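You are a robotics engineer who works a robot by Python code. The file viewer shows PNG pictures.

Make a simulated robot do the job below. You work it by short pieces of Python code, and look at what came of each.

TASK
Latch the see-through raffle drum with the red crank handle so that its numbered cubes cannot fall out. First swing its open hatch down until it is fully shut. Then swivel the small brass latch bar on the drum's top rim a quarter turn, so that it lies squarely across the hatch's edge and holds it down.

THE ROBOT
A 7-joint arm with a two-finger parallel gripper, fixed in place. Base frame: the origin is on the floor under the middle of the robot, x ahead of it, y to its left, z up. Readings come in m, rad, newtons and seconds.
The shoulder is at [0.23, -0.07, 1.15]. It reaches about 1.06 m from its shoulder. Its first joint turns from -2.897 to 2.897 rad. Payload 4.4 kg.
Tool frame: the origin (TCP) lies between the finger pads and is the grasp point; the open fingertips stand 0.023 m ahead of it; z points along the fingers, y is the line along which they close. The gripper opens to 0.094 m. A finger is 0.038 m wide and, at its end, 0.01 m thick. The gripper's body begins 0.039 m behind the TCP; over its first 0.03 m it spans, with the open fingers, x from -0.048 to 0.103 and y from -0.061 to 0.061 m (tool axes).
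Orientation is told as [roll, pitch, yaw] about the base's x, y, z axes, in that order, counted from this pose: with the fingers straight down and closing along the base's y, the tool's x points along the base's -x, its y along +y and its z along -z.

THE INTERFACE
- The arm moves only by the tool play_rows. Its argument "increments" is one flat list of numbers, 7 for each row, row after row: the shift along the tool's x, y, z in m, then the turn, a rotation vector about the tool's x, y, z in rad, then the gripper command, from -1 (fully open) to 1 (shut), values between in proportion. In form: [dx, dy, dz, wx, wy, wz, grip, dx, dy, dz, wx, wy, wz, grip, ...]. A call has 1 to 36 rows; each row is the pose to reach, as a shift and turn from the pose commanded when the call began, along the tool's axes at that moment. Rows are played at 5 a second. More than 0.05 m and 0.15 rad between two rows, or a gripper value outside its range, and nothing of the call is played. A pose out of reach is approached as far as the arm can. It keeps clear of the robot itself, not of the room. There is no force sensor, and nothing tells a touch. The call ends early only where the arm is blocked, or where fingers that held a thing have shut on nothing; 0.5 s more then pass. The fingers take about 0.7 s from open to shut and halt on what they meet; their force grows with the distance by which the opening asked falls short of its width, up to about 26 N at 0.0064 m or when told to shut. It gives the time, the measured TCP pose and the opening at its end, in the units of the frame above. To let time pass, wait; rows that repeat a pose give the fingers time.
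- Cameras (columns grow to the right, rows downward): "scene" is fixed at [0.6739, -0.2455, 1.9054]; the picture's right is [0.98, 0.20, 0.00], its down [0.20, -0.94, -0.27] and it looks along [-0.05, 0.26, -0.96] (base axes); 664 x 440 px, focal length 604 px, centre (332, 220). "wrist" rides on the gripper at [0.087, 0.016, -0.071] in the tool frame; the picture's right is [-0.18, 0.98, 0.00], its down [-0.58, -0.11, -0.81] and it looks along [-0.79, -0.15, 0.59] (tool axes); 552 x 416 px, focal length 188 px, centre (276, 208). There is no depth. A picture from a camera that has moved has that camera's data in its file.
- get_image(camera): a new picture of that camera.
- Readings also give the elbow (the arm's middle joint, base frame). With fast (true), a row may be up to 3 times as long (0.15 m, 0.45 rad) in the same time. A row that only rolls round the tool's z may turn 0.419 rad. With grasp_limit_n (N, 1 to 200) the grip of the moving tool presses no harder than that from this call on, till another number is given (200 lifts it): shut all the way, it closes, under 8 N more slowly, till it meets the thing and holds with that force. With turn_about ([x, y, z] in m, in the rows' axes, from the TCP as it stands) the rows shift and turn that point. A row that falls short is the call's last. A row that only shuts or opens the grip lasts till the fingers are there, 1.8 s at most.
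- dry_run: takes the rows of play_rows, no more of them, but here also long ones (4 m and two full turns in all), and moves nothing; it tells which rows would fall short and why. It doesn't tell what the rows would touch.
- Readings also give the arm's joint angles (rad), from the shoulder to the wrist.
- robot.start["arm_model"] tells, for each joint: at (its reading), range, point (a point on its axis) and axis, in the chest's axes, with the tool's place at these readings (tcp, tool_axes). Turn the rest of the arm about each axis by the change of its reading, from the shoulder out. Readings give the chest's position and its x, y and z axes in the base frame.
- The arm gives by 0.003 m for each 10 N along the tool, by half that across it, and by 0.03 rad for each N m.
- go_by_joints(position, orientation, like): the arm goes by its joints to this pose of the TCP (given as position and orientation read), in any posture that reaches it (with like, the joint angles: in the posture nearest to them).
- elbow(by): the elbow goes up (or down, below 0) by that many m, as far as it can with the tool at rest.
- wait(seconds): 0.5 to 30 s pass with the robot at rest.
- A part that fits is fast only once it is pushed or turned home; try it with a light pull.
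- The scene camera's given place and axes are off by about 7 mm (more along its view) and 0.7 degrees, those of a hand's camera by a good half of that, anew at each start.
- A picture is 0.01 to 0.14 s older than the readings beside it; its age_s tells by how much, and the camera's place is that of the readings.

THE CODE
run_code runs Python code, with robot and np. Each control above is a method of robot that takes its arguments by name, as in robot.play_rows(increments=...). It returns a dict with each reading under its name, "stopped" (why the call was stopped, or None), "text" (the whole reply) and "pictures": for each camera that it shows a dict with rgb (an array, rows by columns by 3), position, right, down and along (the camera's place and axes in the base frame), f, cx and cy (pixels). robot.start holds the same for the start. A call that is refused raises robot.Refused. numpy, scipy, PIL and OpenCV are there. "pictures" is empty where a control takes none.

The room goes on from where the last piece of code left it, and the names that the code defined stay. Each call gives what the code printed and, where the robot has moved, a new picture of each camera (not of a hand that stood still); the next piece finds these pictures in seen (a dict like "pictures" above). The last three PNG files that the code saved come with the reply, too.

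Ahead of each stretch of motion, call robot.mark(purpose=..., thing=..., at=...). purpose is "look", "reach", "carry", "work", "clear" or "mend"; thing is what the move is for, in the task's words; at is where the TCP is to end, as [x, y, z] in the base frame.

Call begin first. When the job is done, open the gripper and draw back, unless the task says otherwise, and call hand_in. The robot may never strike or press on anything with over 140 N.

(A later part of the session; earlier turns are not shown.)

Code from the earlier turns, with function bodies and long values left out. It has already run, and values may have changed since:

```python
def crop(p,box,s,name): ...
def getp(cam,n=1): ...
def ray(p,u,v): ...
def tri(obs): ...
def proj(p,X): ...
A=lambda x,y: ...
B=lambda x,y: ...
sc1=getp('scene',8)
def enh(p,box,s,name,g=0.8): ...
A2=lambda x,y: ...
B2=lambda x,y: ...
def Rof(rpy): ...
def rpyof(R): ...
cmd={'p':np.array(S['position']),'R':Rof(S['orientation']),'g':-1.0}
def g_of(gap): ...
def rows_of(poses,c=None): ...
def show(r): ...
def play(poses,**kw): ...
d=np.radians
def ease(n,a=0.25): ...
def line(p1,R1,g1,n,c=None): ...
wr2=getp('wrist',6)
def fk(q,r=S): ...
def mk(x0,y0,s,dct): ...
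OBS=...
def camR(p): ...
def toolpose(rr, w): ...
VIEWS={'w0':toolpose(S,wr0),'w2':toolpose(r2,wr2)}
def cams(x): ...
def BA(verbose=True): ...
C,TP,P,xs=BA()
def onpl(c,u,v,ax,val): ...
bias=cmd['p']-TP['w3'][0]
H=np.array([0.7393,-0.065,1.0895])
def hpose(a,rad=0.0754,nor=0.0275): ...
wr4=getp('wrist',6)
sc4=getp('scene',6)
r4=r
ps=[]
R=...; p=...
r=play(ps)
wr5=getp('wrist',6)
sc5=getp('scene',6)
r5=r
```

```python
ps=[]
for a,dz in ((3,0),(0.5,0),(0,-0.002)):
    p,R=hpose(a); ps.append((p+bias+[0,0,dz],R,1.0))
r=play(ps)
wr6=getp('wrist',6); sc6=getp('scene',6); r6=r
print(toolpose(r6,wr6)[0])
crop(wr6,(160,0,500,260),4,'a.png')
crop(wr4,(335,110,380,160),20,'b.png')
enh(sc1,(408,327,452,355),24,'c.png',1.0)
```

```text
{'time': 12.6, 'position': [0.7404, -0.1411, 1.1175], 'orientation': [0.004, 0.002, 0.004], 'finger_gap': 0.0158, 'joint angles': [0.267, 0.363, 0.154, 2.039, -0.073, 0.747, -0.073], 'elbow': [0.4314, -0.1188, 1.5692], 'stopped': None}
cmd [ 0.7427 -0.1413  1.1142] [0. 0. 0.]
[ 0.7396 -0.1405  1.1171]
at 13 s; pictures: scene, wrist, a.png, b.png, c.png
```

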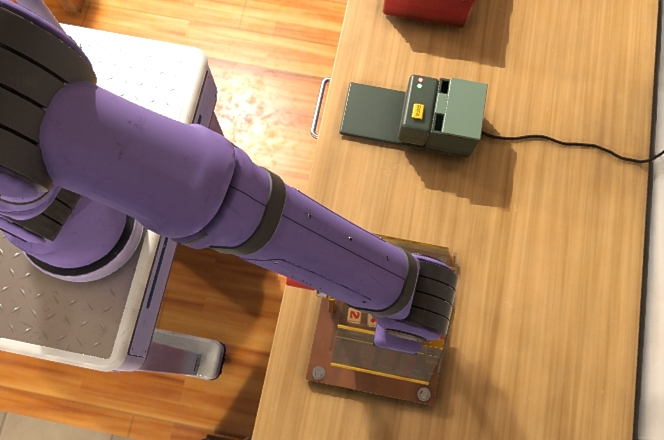

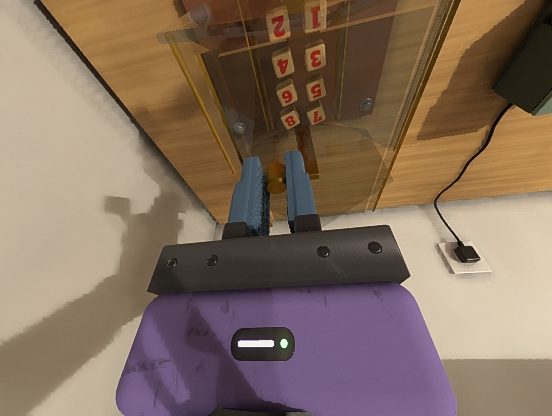

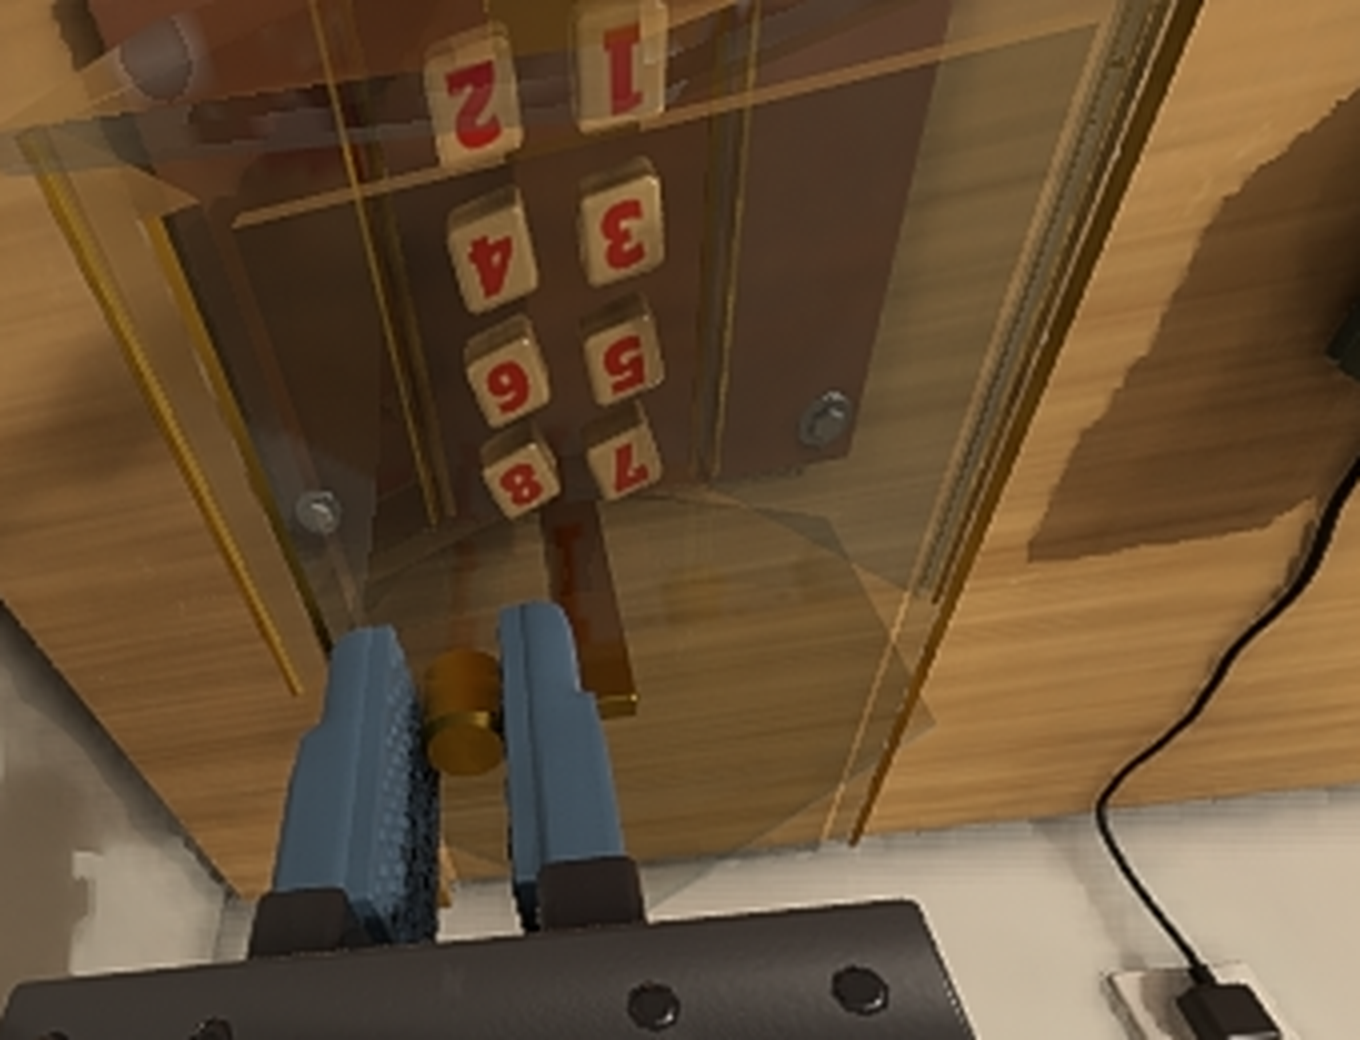

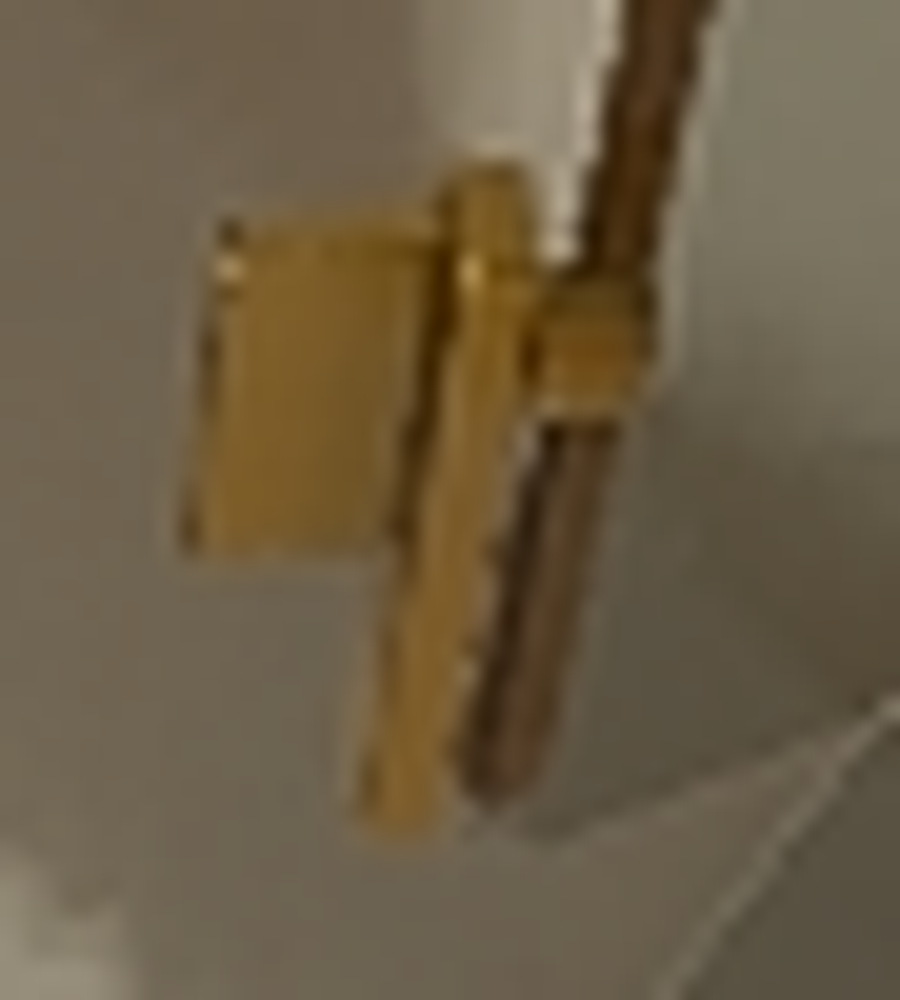

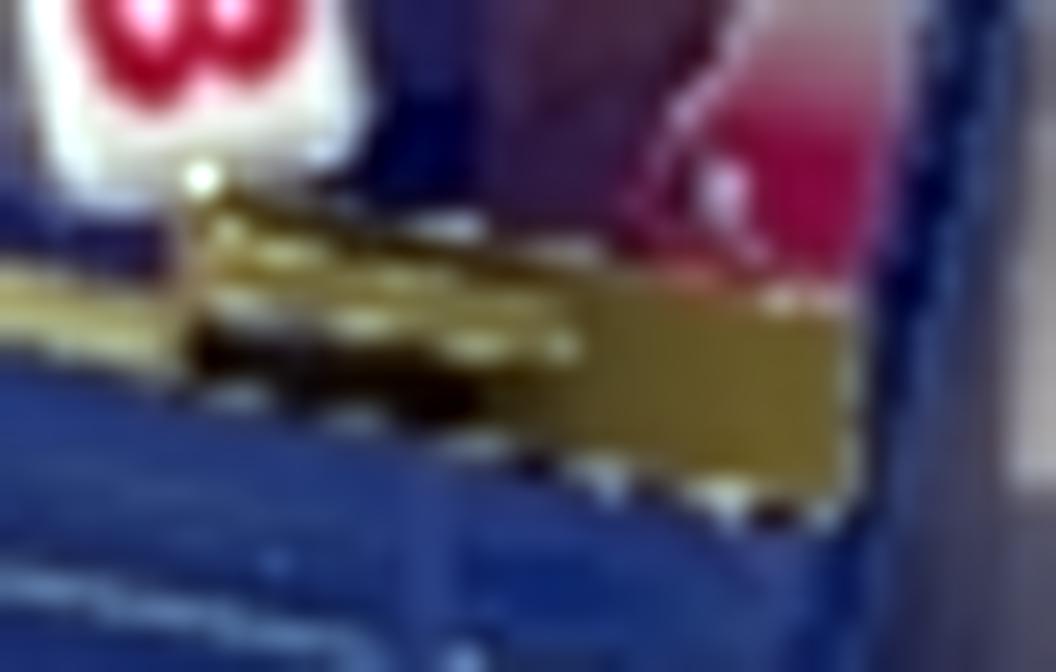

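```python
VIEWS['w4']=toolpose(r4,wr4);VIEWS['w5']=toolpose(r5,wr5);VIEWS['w6']=toolpose(r6,wr6)
OBS['w3'].update(mk(452,50,5,{'c6':(410,162),'c8':(268,337),'c7':(388,443),'s+f':(145,902)}))
OBS['w3']['rim_f']=(325+455/20,95+778/20)
OBS['w4']=mk(220,0,4,{'hin_f':(600,888)}); OBS['w4']['rim_f']=(335+495/20,110+800/20); OBS['w4']['s+f']=(508,286.5)
OBS['w5']=mk(160,0,4,{'c2':(537,82),'c1':(689,48),'c4':(547,246),'c3':(682,219),'c6':(559,367),'c5':(676,352),'c8':(565,467),'c7':(676,457),'b_f-':(373,485),'b_f+':(894,416),'hin_f':(857,848),'rim_n':(178,197)})
OBS['w6']=mk(160,0,4,{'c2':(473,105),'c1':(623,71),'c4':(492,266),'c3':(622,235),'c6':(508,388),'c5':(625,364),'c8':(521,485),'c7':(628,468),'b_f-':(318,511),'b_f+':(826,418),'hin_f':(854,844),'rim_n':(153,218)})
C,TP,P,xs=BA()
c=C['w4'];f=lambda x,y,Y:onpl(c,335+x/20,110+y/20,1,Y)
yl=-0.1622
print('post',f(590,348,yl),'fin top near',f(222,248,yl),'fin top far',f(180,555,yl+0.002),'fin bot far',f(400,550,yl+.002),'bar near top +y',f(465,272,yl+.006),'bar near -y top',f(450,165,yl-.006),'bar far top',f(375,845,yl+.006),'bar far bot',f(435,840,yl+.006))
c=C['w3'];f=lambda x,y,Y:onpl(c,325+x/20,95+y/20,1,Y)
print('post',f(510,345,yl),'fin top near',f(175,268,yl),'fin top far',f(170,565,yl+0.002),'fin bot far',f(350,555,yl+.002),'bar near -y top',f(372,185,yl-.006),'bar far bot',f(400,820,yl+.006))
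c=C['sc'];f=lambda x,y,Z:onpl(c,408+x/24,327+y/24,2,Z)
print('bar',f(200,172,1.096),f(180,385,1.094),f(865,305,1.096),f(840,525,1.094),'fin',f(215,265,1.11),f(580,325,1.11))
```

```text
39.15367735274842
[[-0.001   0.0006  0.0018 -0.0002  0.0071  0.0099]
 [ 0.004  -0.     -0.0042  0.0038  0.0044 -0.0005]
 [-0.0002  0.0001 -0.0005  0.0002  0.0008 -0.0001]
 [ 0.0009 -0.0002  0.0004 -0.      0.0002 -0.    ]
 [ 0.0003 -0.0004  0.0002  0.      0.0001  0.0005]
 [-0.0011  0.0004 -0.0005 -0.     -0.0002 -0.0005]
 [-0.0006  0.     -0.0001 -0.0001 -0.0006  0.0002]
 [ 0.0006  0.0001  0.0005  0.     -0.     -0.0005]]
b_f+ [0.8276 0.0039 0.8594] {'sc': [0.3, 1.0], 'w0': [-0.2, -0.0], 'w2': [0.2, -0.5], 'w5': [0.3, 0.0], 'w6': [0.4, 0.2]}
b_f- [ 0.8293 -0.2251  0.8593] {'sc': [-0.3, 0.1], 'w0': [-0.1, -0.3], 'w2': [0.2, 0.4], 'w5': [-0.1, -0.1], 'w6': [0.1, 0.3]}
b_n+ [0.6495 0.0037 0.8593] {'sc': [-0.3, -0.0], 'w0': [0.1, 0.3]}
b_n- [ 0.6503 -0.2257  0.8593] {'sc': [-0.1, -0.0], 'w0': [0.1, 0.2]}
c1 [ 0.6906 -0.0924  0.9401] {'sc': [-0.1, 0.2], 'w0': [0.4, 0.0], 'w2': [0.0, 0.1], 'w5': [0.1, 0.3], 'w6': [-0.2, -0.5]}
c2 [ 0.6905 -0.1286  0.9401] {'sc': [0.1, -0.0], 'w0': [-0.0, -0.2], 'w2': [0.0, -0.2], 'w5': [-0.0, 0.2], 'w6': [0.0, -0.0]}
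c3 [ 0.7233 -0.0926  0.9401] {'sc': [-0.1, 0.0], 'w0': [-0.0, -0.1], 'w2': [-0.0, 0.0], 'w5': [-0.1, -0.0], 'w6': [0.2, 0.0]}
c4 [ 0.7238 -0.1288  0.94  ] {'sc': [0.5, 0.0], 'w0': [-0.1, -0.1], 'w2': [-0.6, 0.0], 'w5': [0.3, -0.2], 'w6': [-0.0, -0.1]}
c5 [ 0.7563 -0.0925  0.9401] {'sc': [0.2, -0.1], 'w0': [0.1, -0.2], 'w2': [-0.1, -0.1], 'w5': [0.1, -0.2], 'w6': [-0.2, 0.2]}
c6 [ 0.7564 -0.1284  0.9401] {'sc': [0.1, -0.0], 'w0': [-0.1, -0.2], 'w2': [0.2, -0.2], 'w3': [-0.0, -0.1], 'w5': [-0.1, 0.5], 'w6': [0.1, -0.1]}
c7 [ 0.7893 -0.0918  0.9403] {'sc': [-0.1, -0.4], 'w0': [0.2, -0.5], 'w2': [0.1, 0.1], 'w3': [0.1, 0.2], 'w5': [-0.5, -0.0], 'w6': [-0.3, 0.2]}
c8 [ 0.789  -0.1284  0.94  ] {'sc': [-0.3, -0.2], 'w0': [-0.3, -0.5], 'w2': [0.1, -0.2], 'w3': [-0.1, 0.1], 'w5': [0.2, 0.4], 'w6': [-0.2, 0.2]}
g1 [0.8501 0.2168 0.9278] {'sc': [0.0, -0.4], 'w0': [-0.6, -0.0]}
g2 [0.8493 0.3244 0.9278] {'sc': [0.1, 0.0], 'w0': [-0.0, -0.2]}
h_far [ 0.8089 -0.0508  1.1777] {'sc': [-0.1, 0.3], 'w0': [0.5, -0.1], 'w2': [-0.1, 0.1]}
h_near [ 0.6714 -0.0504  1.178 ] {'w2': [0.0, 0.5], 'w3': [0.0, -0.3]}
hin_f [ 0.8122 -0.0566  1.0869] {'sc': [0.7, 0.0], 'w0': [0.2, -0.0], 'w2': [-0.7, 0.2], 'w3': [0.4, -0.3], 'w4': [-0.4, -0.1], 'w5': [0.1, -0.2], 'w6': [0.3, -0.2]}
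hin_n [ 0.6697 -0.0574  1.087 ] {'sc': [-0.1, 0.1], 'w2': [0.1, 0.1]}
knob [ 0.74   -0.0428  1.1624] {'sc': [-0.4, 0.4], 'w0': [-0.0, -0.3], 'w3': [-0.1, 0.4]}
led [0.7302 0.2995 0.9229] {'sc': [0.0, -0.1], 'w0': [-0.1, -0.1]}
led2 [0.7299 0.311  0.9249] {'sc': [-0.0, 0.1], 'w0': [0.2, 0.1]}
post [ 0.6518 -0.1101  1.0162] {'sc': [0.2, -0.2], 'w0': [-0.8, 0.9], 'w2': [0.2, -0.2]}
red_end [ 0.5863 -0.1104  1.0633] {'sc': [0.2, -0.1], 'w0': [-0.1, -0.1]}
rim_f [ 0.8123 -0.1639  1.0874] {'w3': [0.1, 0.0], 'w4': [-0.1, -0.0]}
rim_n [ 0.6692 -0.1637  1.0872] {'sc': [0.5, -0.2], 'w2': [0.1, 0.0], 'w5': [-0.1, -0.3], 'w6': [-0.0, 0.3]}
s+f [ 0.8105 -0.0083  1.0046] {'sc': [0.1, 0.1], 'w0': [0.5, -0.0], 'w2': [-0.4, 0.0], 'w3': [-0.4, 0.0], 'w4': [0.4, 0.0]}
s+n [ 0.6685 -0.0088  1.0044] {'sc': [-0.6, -0.0], 'w0': [0.1, 0.6], 'w2': [0.0, 0.0]}
[[0.4, -0.8], [-1.0, -1.1], [0.1, -1.2], [-0.2, 0.1], [-1.1, 0.5], [-0.5, 2.0], [1.5, -1.0], [0.9, -1.7], [-1.3, 0.5], [0.3, 2.0], [0.4, -0.2], [-0.2, -0.4], [-0.7, 0.0], [0.9, -1.0], [-0.6, -0.2]]
post [ 0.7803 -0.1622  1.0877] fin top near [ 0.7727 -0.1622  1.1081] fin top far [ 0.7908 -0.1602  1.1085] fin bot far [ 0.7913 -0.1602  1.0962] bar near top +y [ 0.7715 -0.1562  1.096 ] bar near -y top [ 0.7722 -0.1682  1.0958] bar far top [ 0.8094 -0.1562  1.0953] bar far bot [ 0.8092 -0.1562  1.0918]
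post [ 0.7807 -0.1622  1.0882] fin top near [ 0.773  -0.1622  1.1089] fin top far [ 0.7916 -0.1602  1.1083] fin bot far [ 0.7924 -0.1602  1.0969] bar near -y top [ 0.7726 -0.1682  1.0966] bar far bot [ 0.8098 -0.1562  1.0924]
bar [ 0.7726 -0.156   1.096 ] [ 0.7736 -0.1675  1.094 ] [ 0.8097 -0.1561  1.096 ] [ 0.8104 -0.1679  1.094 ] fin [ 0.7725 -0.1623  1.11  ] [ 0.7923 -0.1616  1.11  ]
at 13 s; pictures: none, as the robot has not moved
```

```python
print('wall',onpl(C['w0'],130+240/4,30+510/4,2,0.845),onpl(C['w0'],130+20/4,30+180/4,2,0.845))
bias=np.array([0.0027,-0.001,-0.001])
Rd=Rof([0,0,0]); g=g_of(0.026)
p0=cmd['p'].copy()
robot.mark(purpose='clear',thing="the hatch's knob",at=[0.740,-0.1405,1.118])
r=play([(p0+[0,0,0.001],Rd,g),(p0+[0,0,0.002],Rd,g)])
if r['finger_gap']>0.021:
    L=np.array([0.7803,-0.162,1.122])
    robot.mark(purpose='reach',thing="the brass latch bar",at=[float(x) for x in L])
    way=[[0.740,-0.1404,1.125],[0.741,-0.141,1.138],[0.749,-0.145,1.147],[0.764,-0.154,1.149],[0.776,-0.160,1.145],[0.7803,-0.162,1.139]]
    r=play([(np.array(w)+bias,Rd,g) for w in way])
wr7=getp('wrist',6); sc7=getp('scene',6); r7=r
VIEWS['w7']=toolpose(r7,wr7);print(VIEWS['w7'][0])
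crop(wr7,(160,0,500,260),4,'a.png')
crop(wr7,(235,135,325,225),11,'b.png')
```

```text
wall [ 0.928  -0.4267  0.845 ] [ 0.6341 -0.4237  0.845 ]
{'time': 13.2, 'position': [0.7395, -0.1425, 1.1161], 'orientation': [-0.005, -0.001, 0.003], 'finger_gap': 0.0261, 'joint angles': [0.262, 0.361, 0.148, 2.042, -0.082, 0.742, -0.065], 'elbow': [0.4264, -0.1172, 1.5713], 'stopped': None}
cmd [ 0.7427 -0.1413  1.1162] [0. 0. 0.]
{'time': 15.0, 'position': [0.7805, -0.1644, 1.1368], 'orientation': [-0.005, 0.001, 0.003], 'finger_gap': 0.0261, 'joint angles': [0.279, 0.407, 0.14, 1.902, -0.079, 0.836, -0.101], 'elbow': [0.4469, -0.1283, 1.5622], 'stopped': None}
cmd [ 0.783 -0.163  1.138] [0. 0. 0.]
[ 0.7804 -0.1631  1.138 ]
at 15 s; pictures: scene, wrist, a.png, b.png
```

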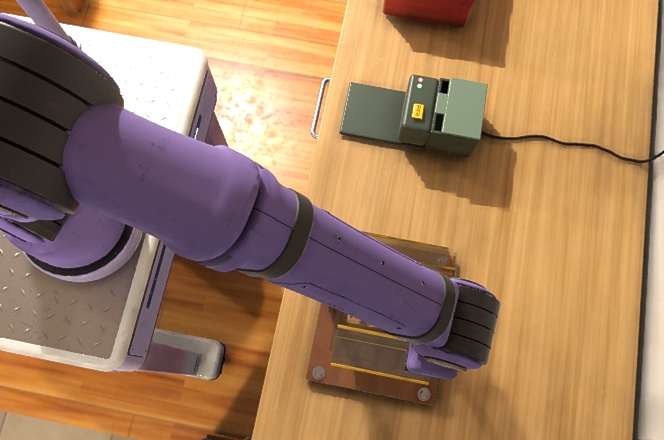

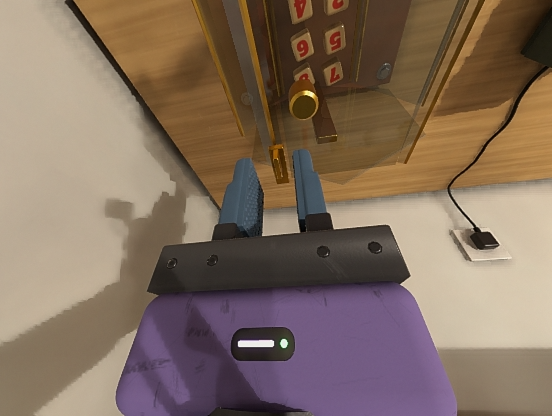

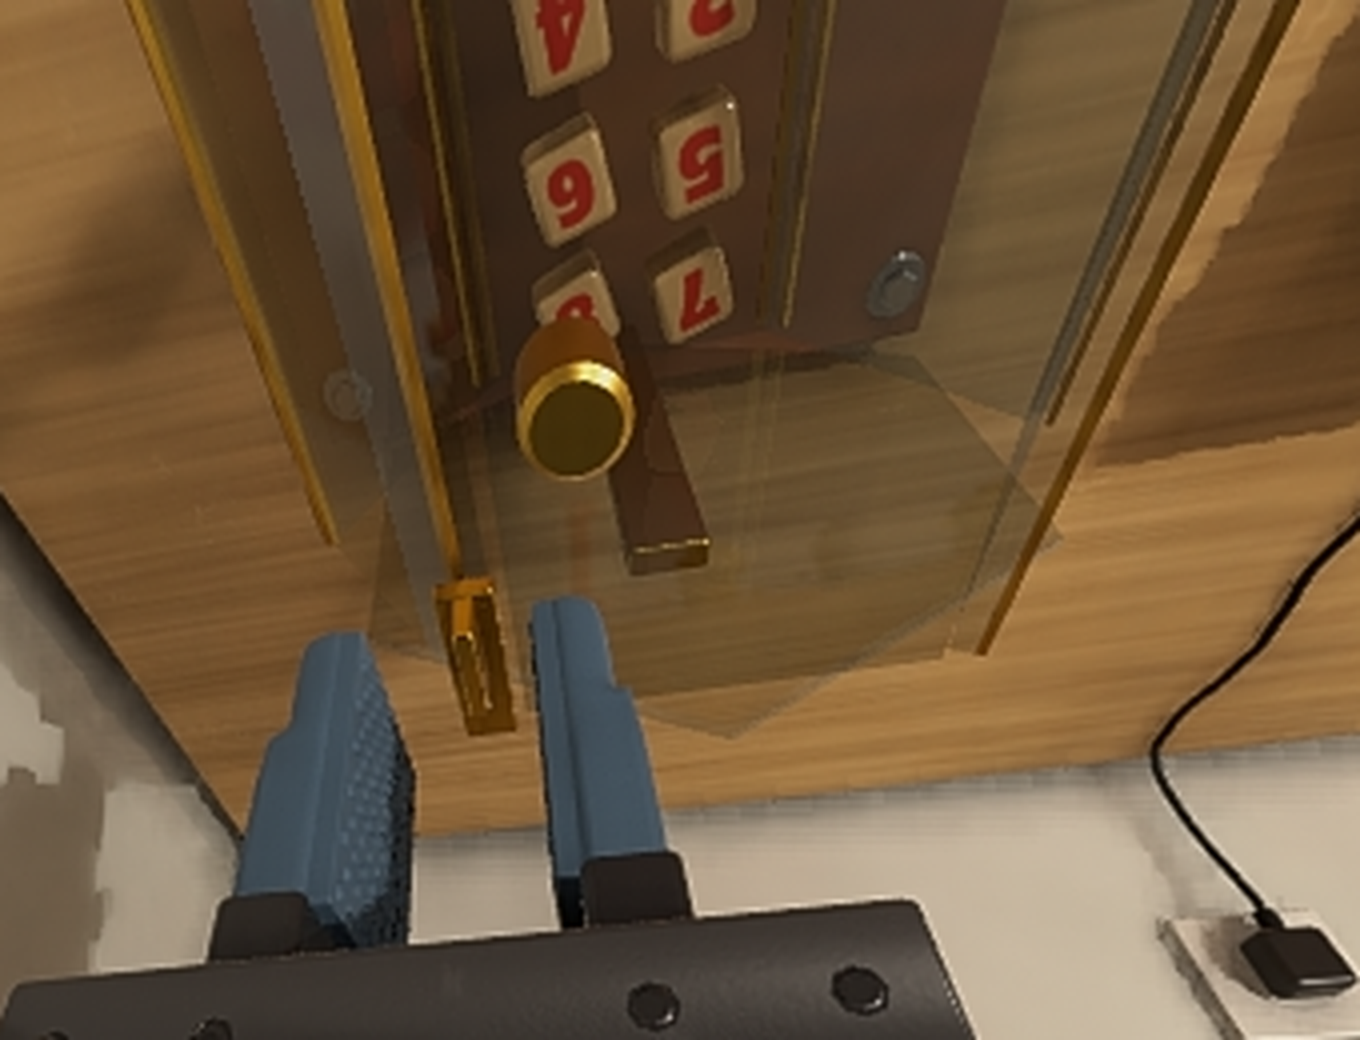

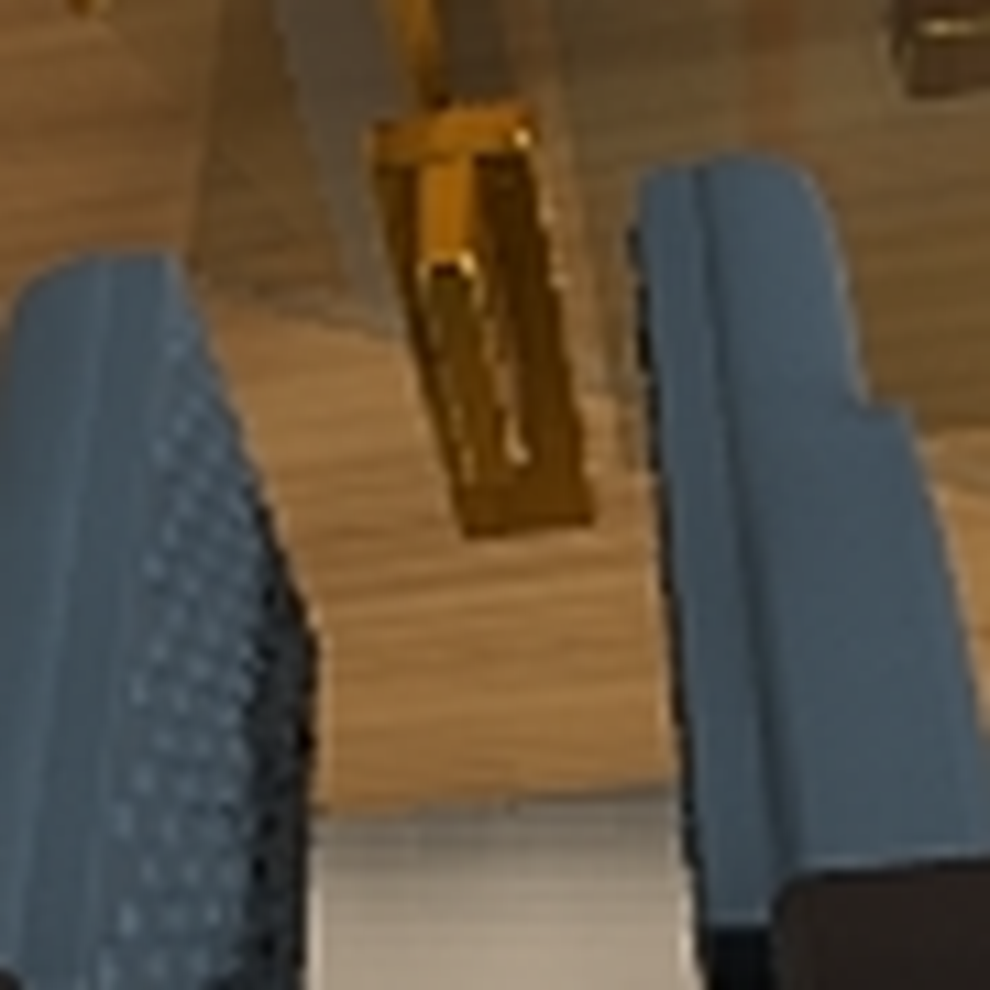

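```python
OBS['w7']=mk(160,0,4,{'c6':(570,193),'c5':(701,163),'c7':(698,298),'b_f-':(347,396),'b_f+':(896,284),'hin_f':(984,653),'s+f':(1050,423)})
OBS['w7'].update(mk(235,135,11,{'fin_n':(447,262),'fin_f':(496,474),'bar_n+':(530,140),'bar_n-':(370,166),'bar_f+':(597,523),'bar_f-':(465,540)}))
OBS['w4'].update(mk(335,110,20,{'fin_n':(222,248),'fin_f':(180,540),'bar_n+':(465,272),'bar_n-':(450,165),'bar_f+':(372,845)}))
OBS['w3'].update(mk(325,95,20,{'fin_n':(175,268),'fin_f':(168,550),'bar_n-':(372,185)}))
OBS['sc'].update(mk(408,327,24,{'bar_n+':(200,172),'bar_f+':(865,305),'fin_n':(215,265),'fin_f':(580,325)}))
C,TP,P,xs=BA(False)
for k in ['fin_n','fin_f','bar_n+','bar_n-','bar_f+','hin_f','rim_f','rim_n']: print(k,P[k])
print('tool',TP['w7'][0],rpyof(TP['w7'][1]))
print('post',onpl(C['w4'],335+590/20,110+348/20,1,P['fin_n'][1]),onpl(C['w3'],325+510/20,95+345/20,1,P['fin_n'][1]))
print('knobtop',onpl(C['w7'],160+576/4,428/4,0,P['knob'][0]),onpl(C['w6'],160+464/4,748/4,0,P['knob'][0]))
print('pads',onpl(C['w7'],235+178/11,135+255/11,2,TP['w7'][0][2]-0.023),onpl(C['w7'],235+640/11,135+170/11,2,TP['w7'][0][2]-0.023))
print(robot.dry_run(increments=rows_of([(L+bias,Rd,g),(L+bias,Rof([0,0,d(90)]),g),(L+bias+[0,0,0.1],Rof([0,0,d(90)]),g)]))['text'])
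```

```text
fin_n [ 0.7725 -0.1622  1.1081]
fin_f [ 0.7915 -0.1621  1.108 ]
bar_n+ [ 0.7724 -0.1567  1.0961]
bar_n- [ 0.7724 -0.1677  1.0962]
bar_f+ [ 0.8099 -0.1566  1.0955]
hin_f [ 0.8124 -0.0566  1.0869]
rim_f [ 0.8099 -0.1605  1.088 ]
rim_n [ 0.6692 -0.1638  1.0872]
tool [ 0.78   -0.1628  1.1378] [-0.0039  0.0007  0.0034]
post [ 0.7805 -0.1622  1.0877] [ 0.7807 -0.1622  1.088 ]
knobtop [ 0.7401 -0.1407  1.1082] [ 0.7401 -0.1409  1.1073]
pads [ 0.7634 -0.1768  1.1148] [ 0.7622 -0.1493  1.1148]
every row is in reach
at 15 s; pictures: scene, wrist
```

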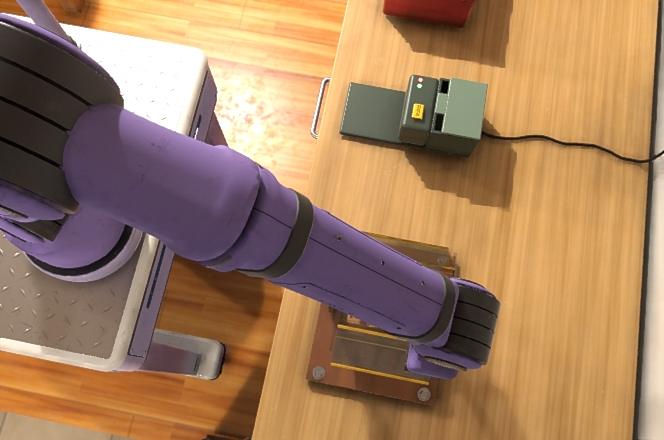

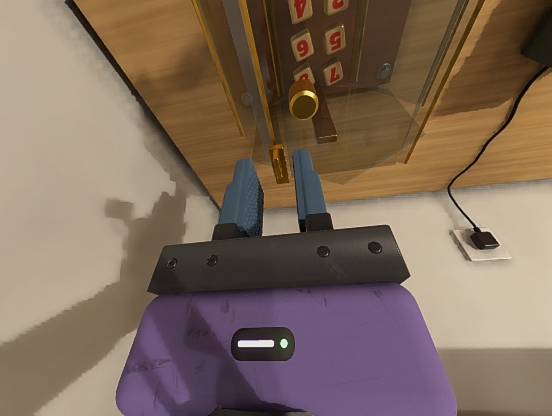

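```python
bias=np.array([0.0028,-0.0002,0.0]); L=np.array([0.7805,-0.1622,1.122])
robot.mark(purpose='reach',thing="the brass latch bar",at=[float(x) for x in L])
r=play(line(L+bias,Rd,g_of(0.016),3)+[(L+bias,Rd,1.0)],grasp_limit_n=15)
wr8=getp('wrist',6); sc8=getp('scene',6); r8=r
print(toolpose(r8,wr8)[0])
crop(wr8,(225,115,335,235),9,'b.png')
```

```text
{'time': 17.9, 'position': [0.7796, -0.1628, 1.1237], 'orientation': [0.0, 0.005, 0.003], 'finger_gap': 0.0038, 'joint angles': [0.276, 0.428, 0.138, 1.913, -0.08, 0.81, -0.098], 'elbow': [0.4532, -0.1271, 1.5591], 'stopped': None}
cmd [ 0.7833 -0.1624  1.122 ] [0. 0. 0.]
[ 0.7799 -0.1618  1.1233]
at 18 s; pictures: scene, wrist, b.png
```

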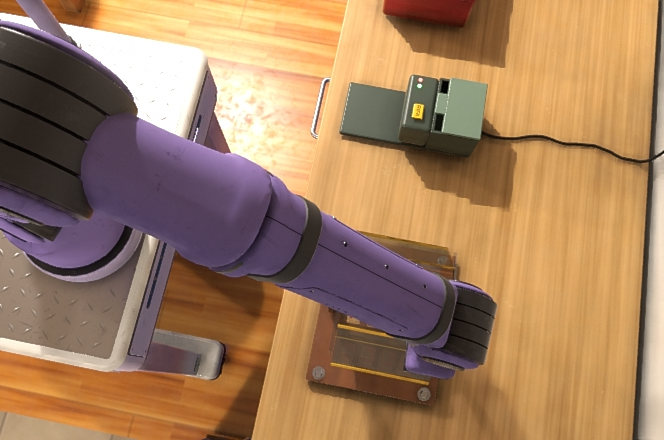

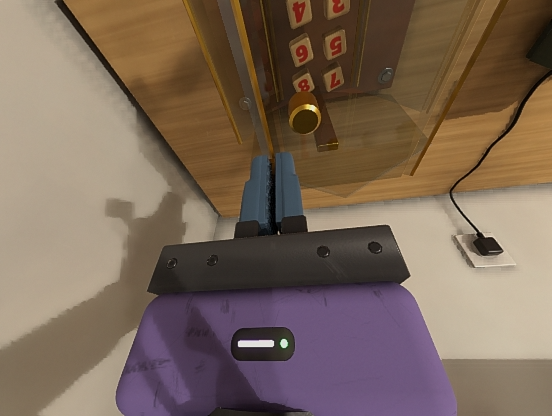

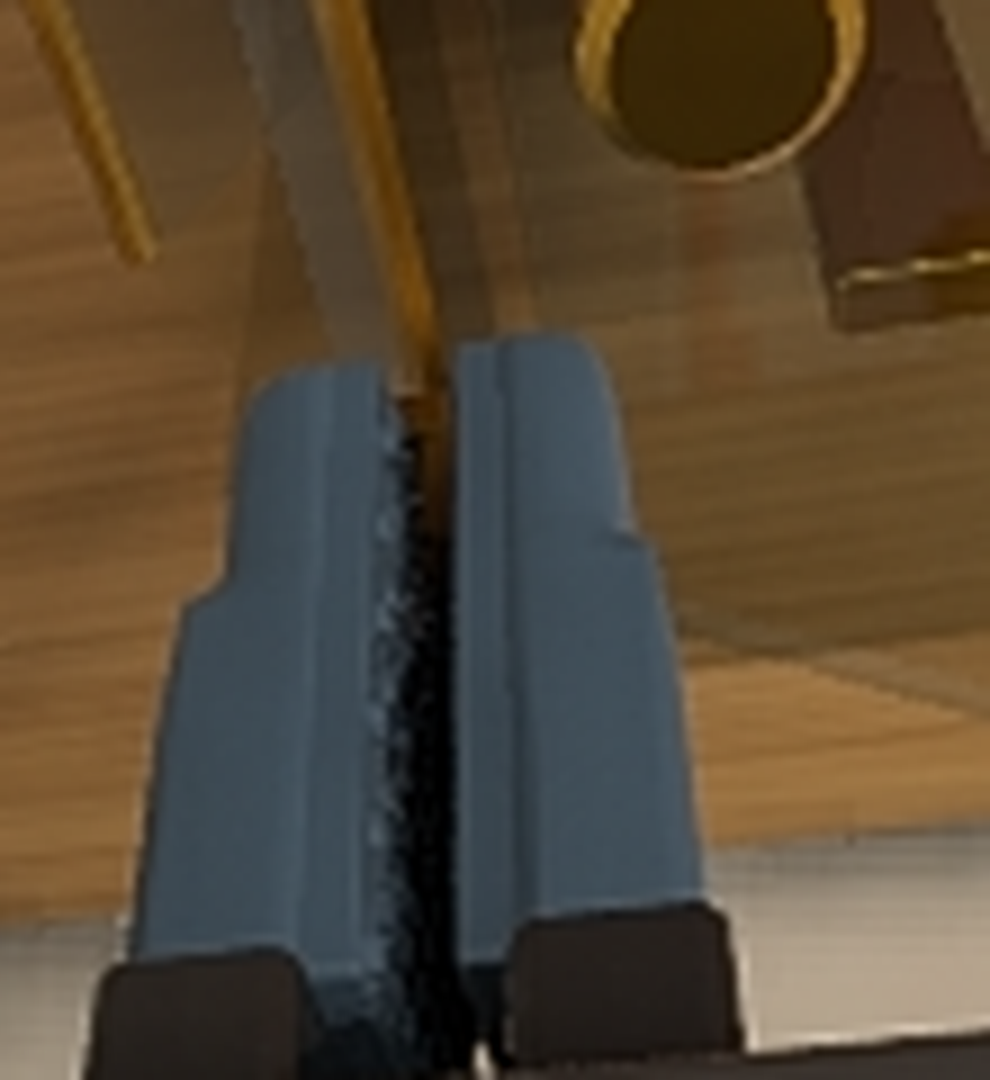

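```python
robot.mark(purpose='work',thing="the brass latch bar",at=[float(x) for x in L])
r=play([(L+bias,Rof([0,0,d(90)*s]),1.0) for s in ease(12,0.25)])
wr9=getp('wrist',6); sc9=getp('scene',6); r9=r
tp=toolpose(r9,wr9);print(tp[0],rpyof(tp[1]))
crop(wr9,(180,80,420,260),5,'b.png')
```

```text
{'time': 20.7, 'position': [0.7808, -0.1631, 1.1223], 'orientation': [0.002, 0.003, 1.569], 'finger_gap': 0.0038, 'joint angles': [0.569, 0.469, 0.515, 1.916, -0.309, 0.834, -1.461], 'elbow': [0.4444, -0.1838, 1.5502], 'stopped': None}
cmd [ 0.7833 -0.1624  1.122 ] [0.     0.     1.5708]
[ 0.7796 -0.1614  1.1226] [0.0009 0.0026 1.5694]
at 21 s; pictures: scene, wrist, b.png
```

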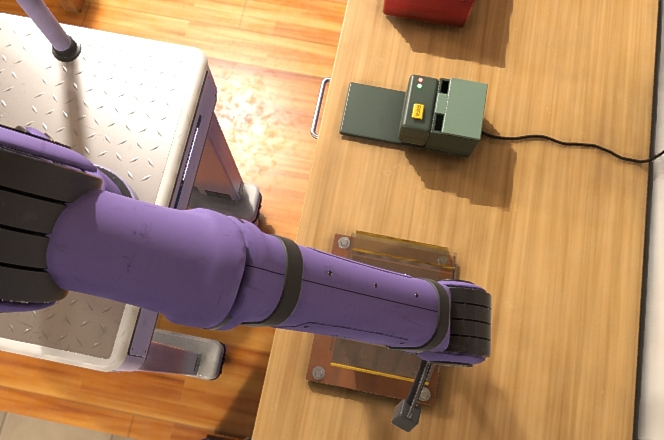

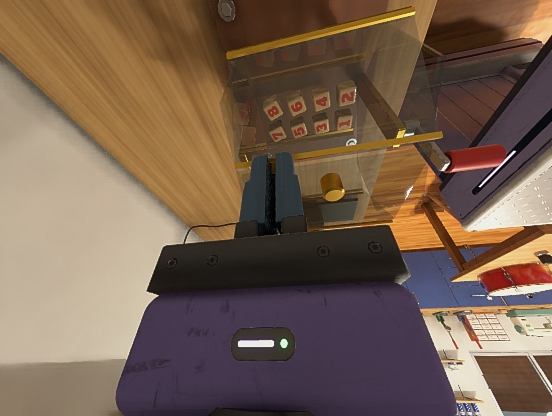

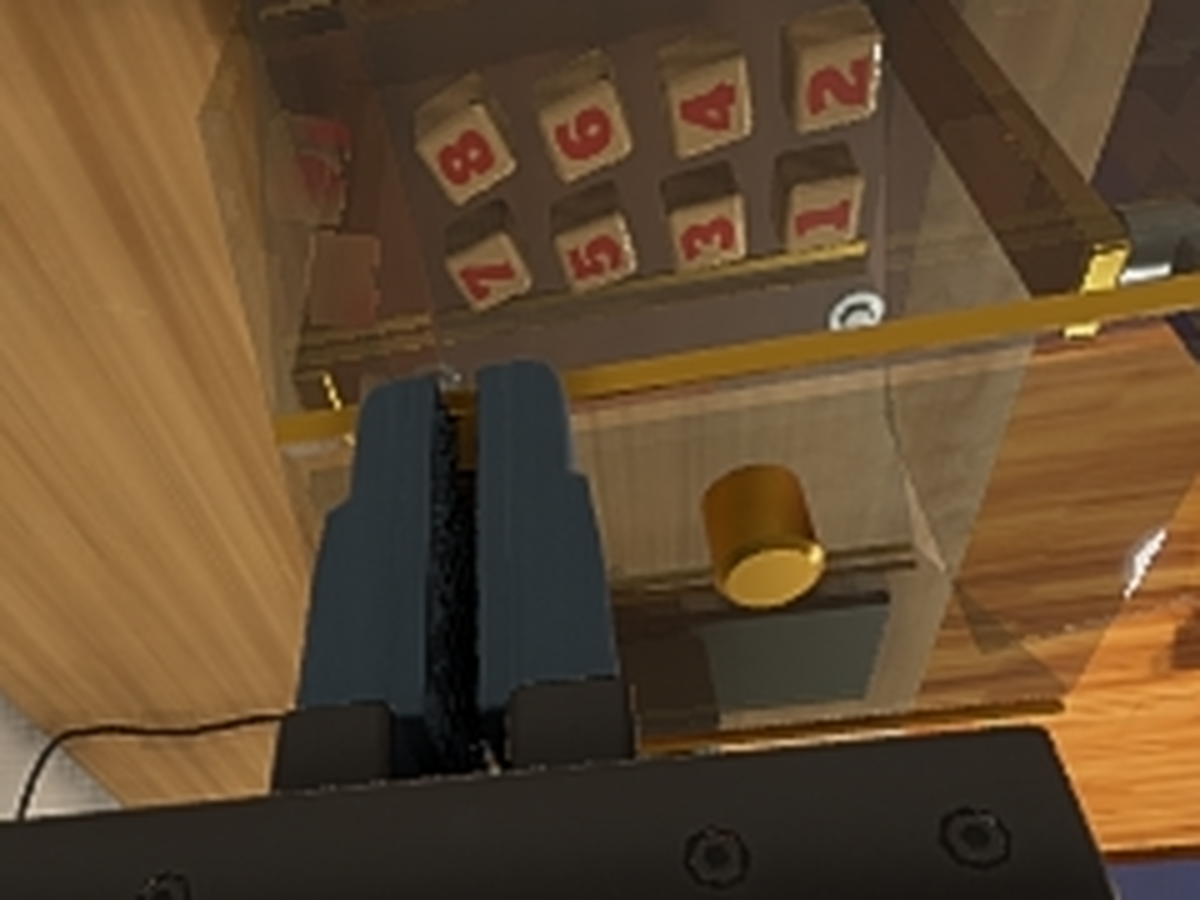

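```python
R9=cmd['R'].copy(); p0=cmd['p'].copy(); g=g_of(0.02)
robot.mark(purpose='clear',thing="the brass latch bar",at=[0.7805,-0.1622,1.242])
r=play([(p0,R9,g)])
if r['finger_gap']>0.014:
    r=play([(p0+[0,0,dz],R9,gg) for dz,gg in ((0.008,g),(0.026,g),(0.052,g),(0.08,0.0),(0.103,-0.6),(0.116,-1.0),(0.12,-1.0))],grasp_limit_n=200)
wr10=getp('wrist',8); sc10=getp('scene',6); r10=r
VIEWS['w9']=toolpose(r9,wr9);VIEWS['w10']=toolpose(r10,wr10)
crop(wr10,(210,30,390,190),6,'a.png')
crop(wr10,(255,85,320,140),16,'b.png')
```

```text
{'time': 21.3, 'position': [0.78, -0.1622, 1.1234], 'orientation': [0.004, 0.003, 1.569], 'finger_gap': 0.0199, 'joint angles': [0.567, 0.471, 0.515, 1.913, -0.309, 0.838, -1.461], 'elbow': [0.4497, -0.1843, 1.5502], 'stopped': None}
cmd [ 0.7833 -0.1624  1.122 ] [0.     0.     1.5708]
{'time': 23.2, 'position': [0.7812, -0.1614, 1.2433], 'orientation': [0.004, 0.003, 1.569], 'finger_gap': 0.0939, 'joint angles': [0.613, 0.335, 0.562, 1.78, -0.201, 1.086, -1.552], 'elbow': [0.3974, -0.1591, 1.5784], 'stopped': None}
cmd [ 0.7833 -0.1624  1.242 ] [0.     0.     1.5708]
at 23 s; pictures: scene, wrist, a.png, b.png
```

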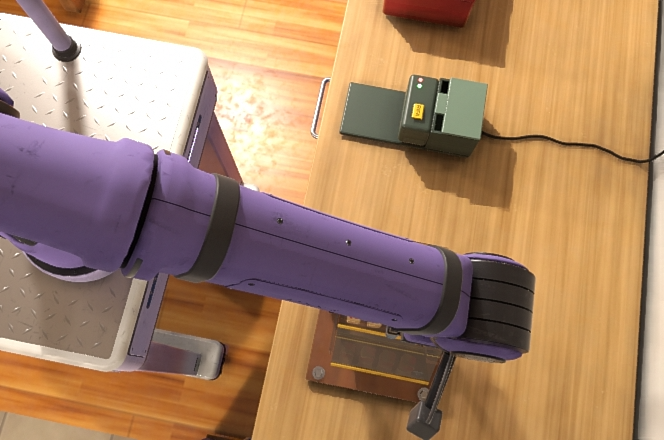

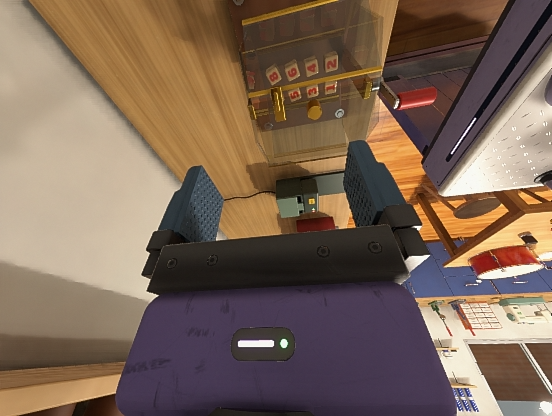

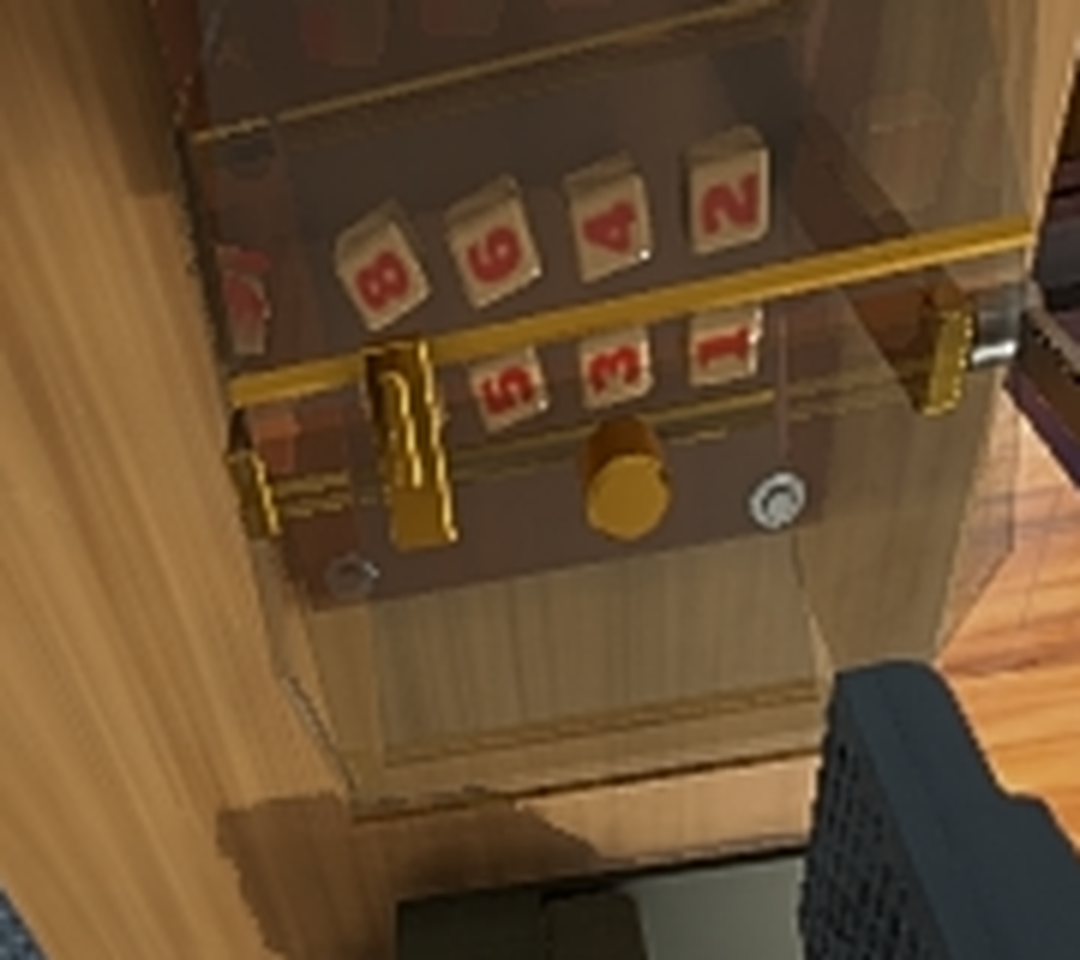

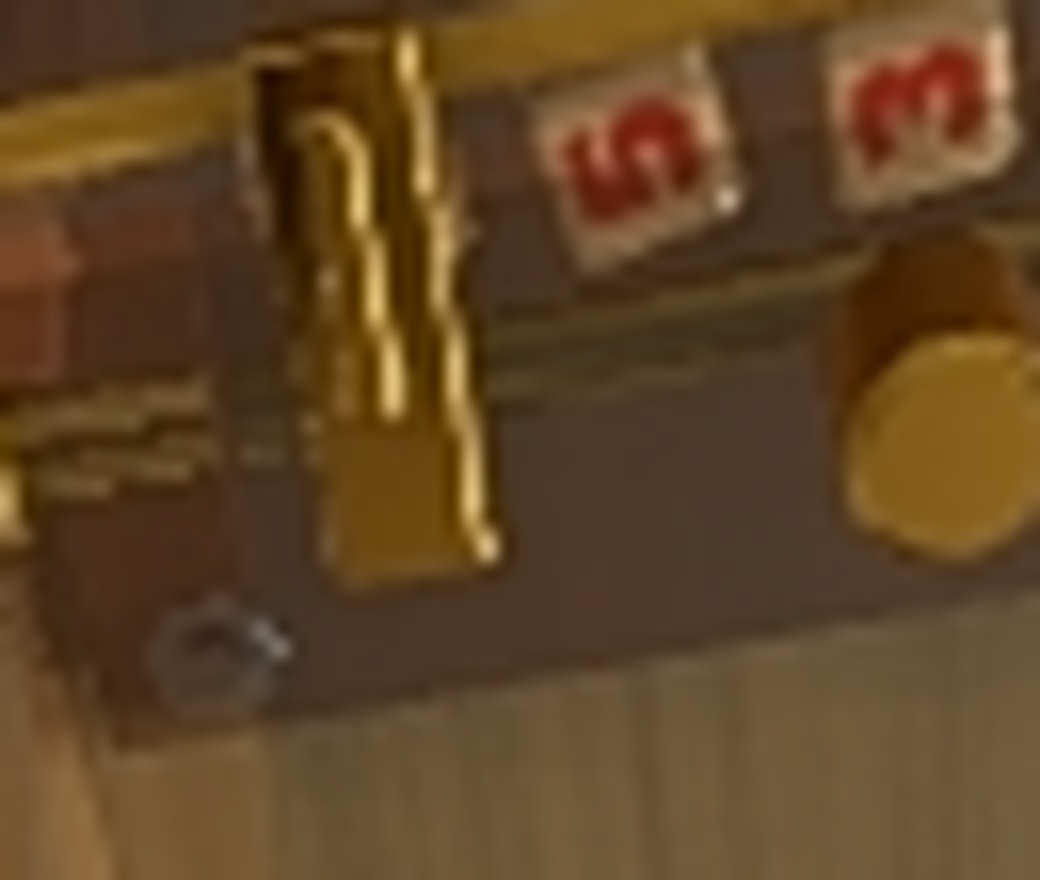

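```python
OBS['w10']=mk(210,30,6,{'c8':(385,280),'c6':(495,254),'c4':(611,227),'c2':(731,201),'b_f+':(352,575),'b_n+':(778,500),'rim_n':(1028,230),'hin_f':(355,820),'kt':(628,497)})
OBS['w9']=mk(180,80,5,{'c8':(467,157),'c6':(584,133),'c4':(709,109),'c2':(838,85),'hin_n':(1063,707),'kt':(770,576)})
OBS['w7']['kt']=(160+576/4,428/4)
C,TP,P,xs=BA(False)
f=lambda x,y:onpl(C['w10'],255+x/16,85+y/16,2,1.096)
a,b=f(405,45),f(487,555); print(a,b)
r1,r2_=onpl(C['w10'],210+1028/6,30+230/6,2,1.088),onpl(C['w10'],210+230/6,30+392/6,2,1.088)
ang=lambda v:np.degrees(np.arctan2(v[1],v[0]))
print('bar vs rim',ang(b-a)-ang(r2_-r1),'other edge',ang(f(335,590)-f(245,75))-ang(r2_-r1),'knob top',P['kt'])
```

```text
[ 0.7747 -0.168   1.096 ] [ 0.7743 -0.1322  1.096 ]
bar vs rim 90.82728250862317 other edge 89.23804443960616 knob top [ 0.7403 -0.1405  1.1079]
at 23 s; pictures: none, as the robot has not moved
```

Request:
hand_in()

```text
Handed in.
```

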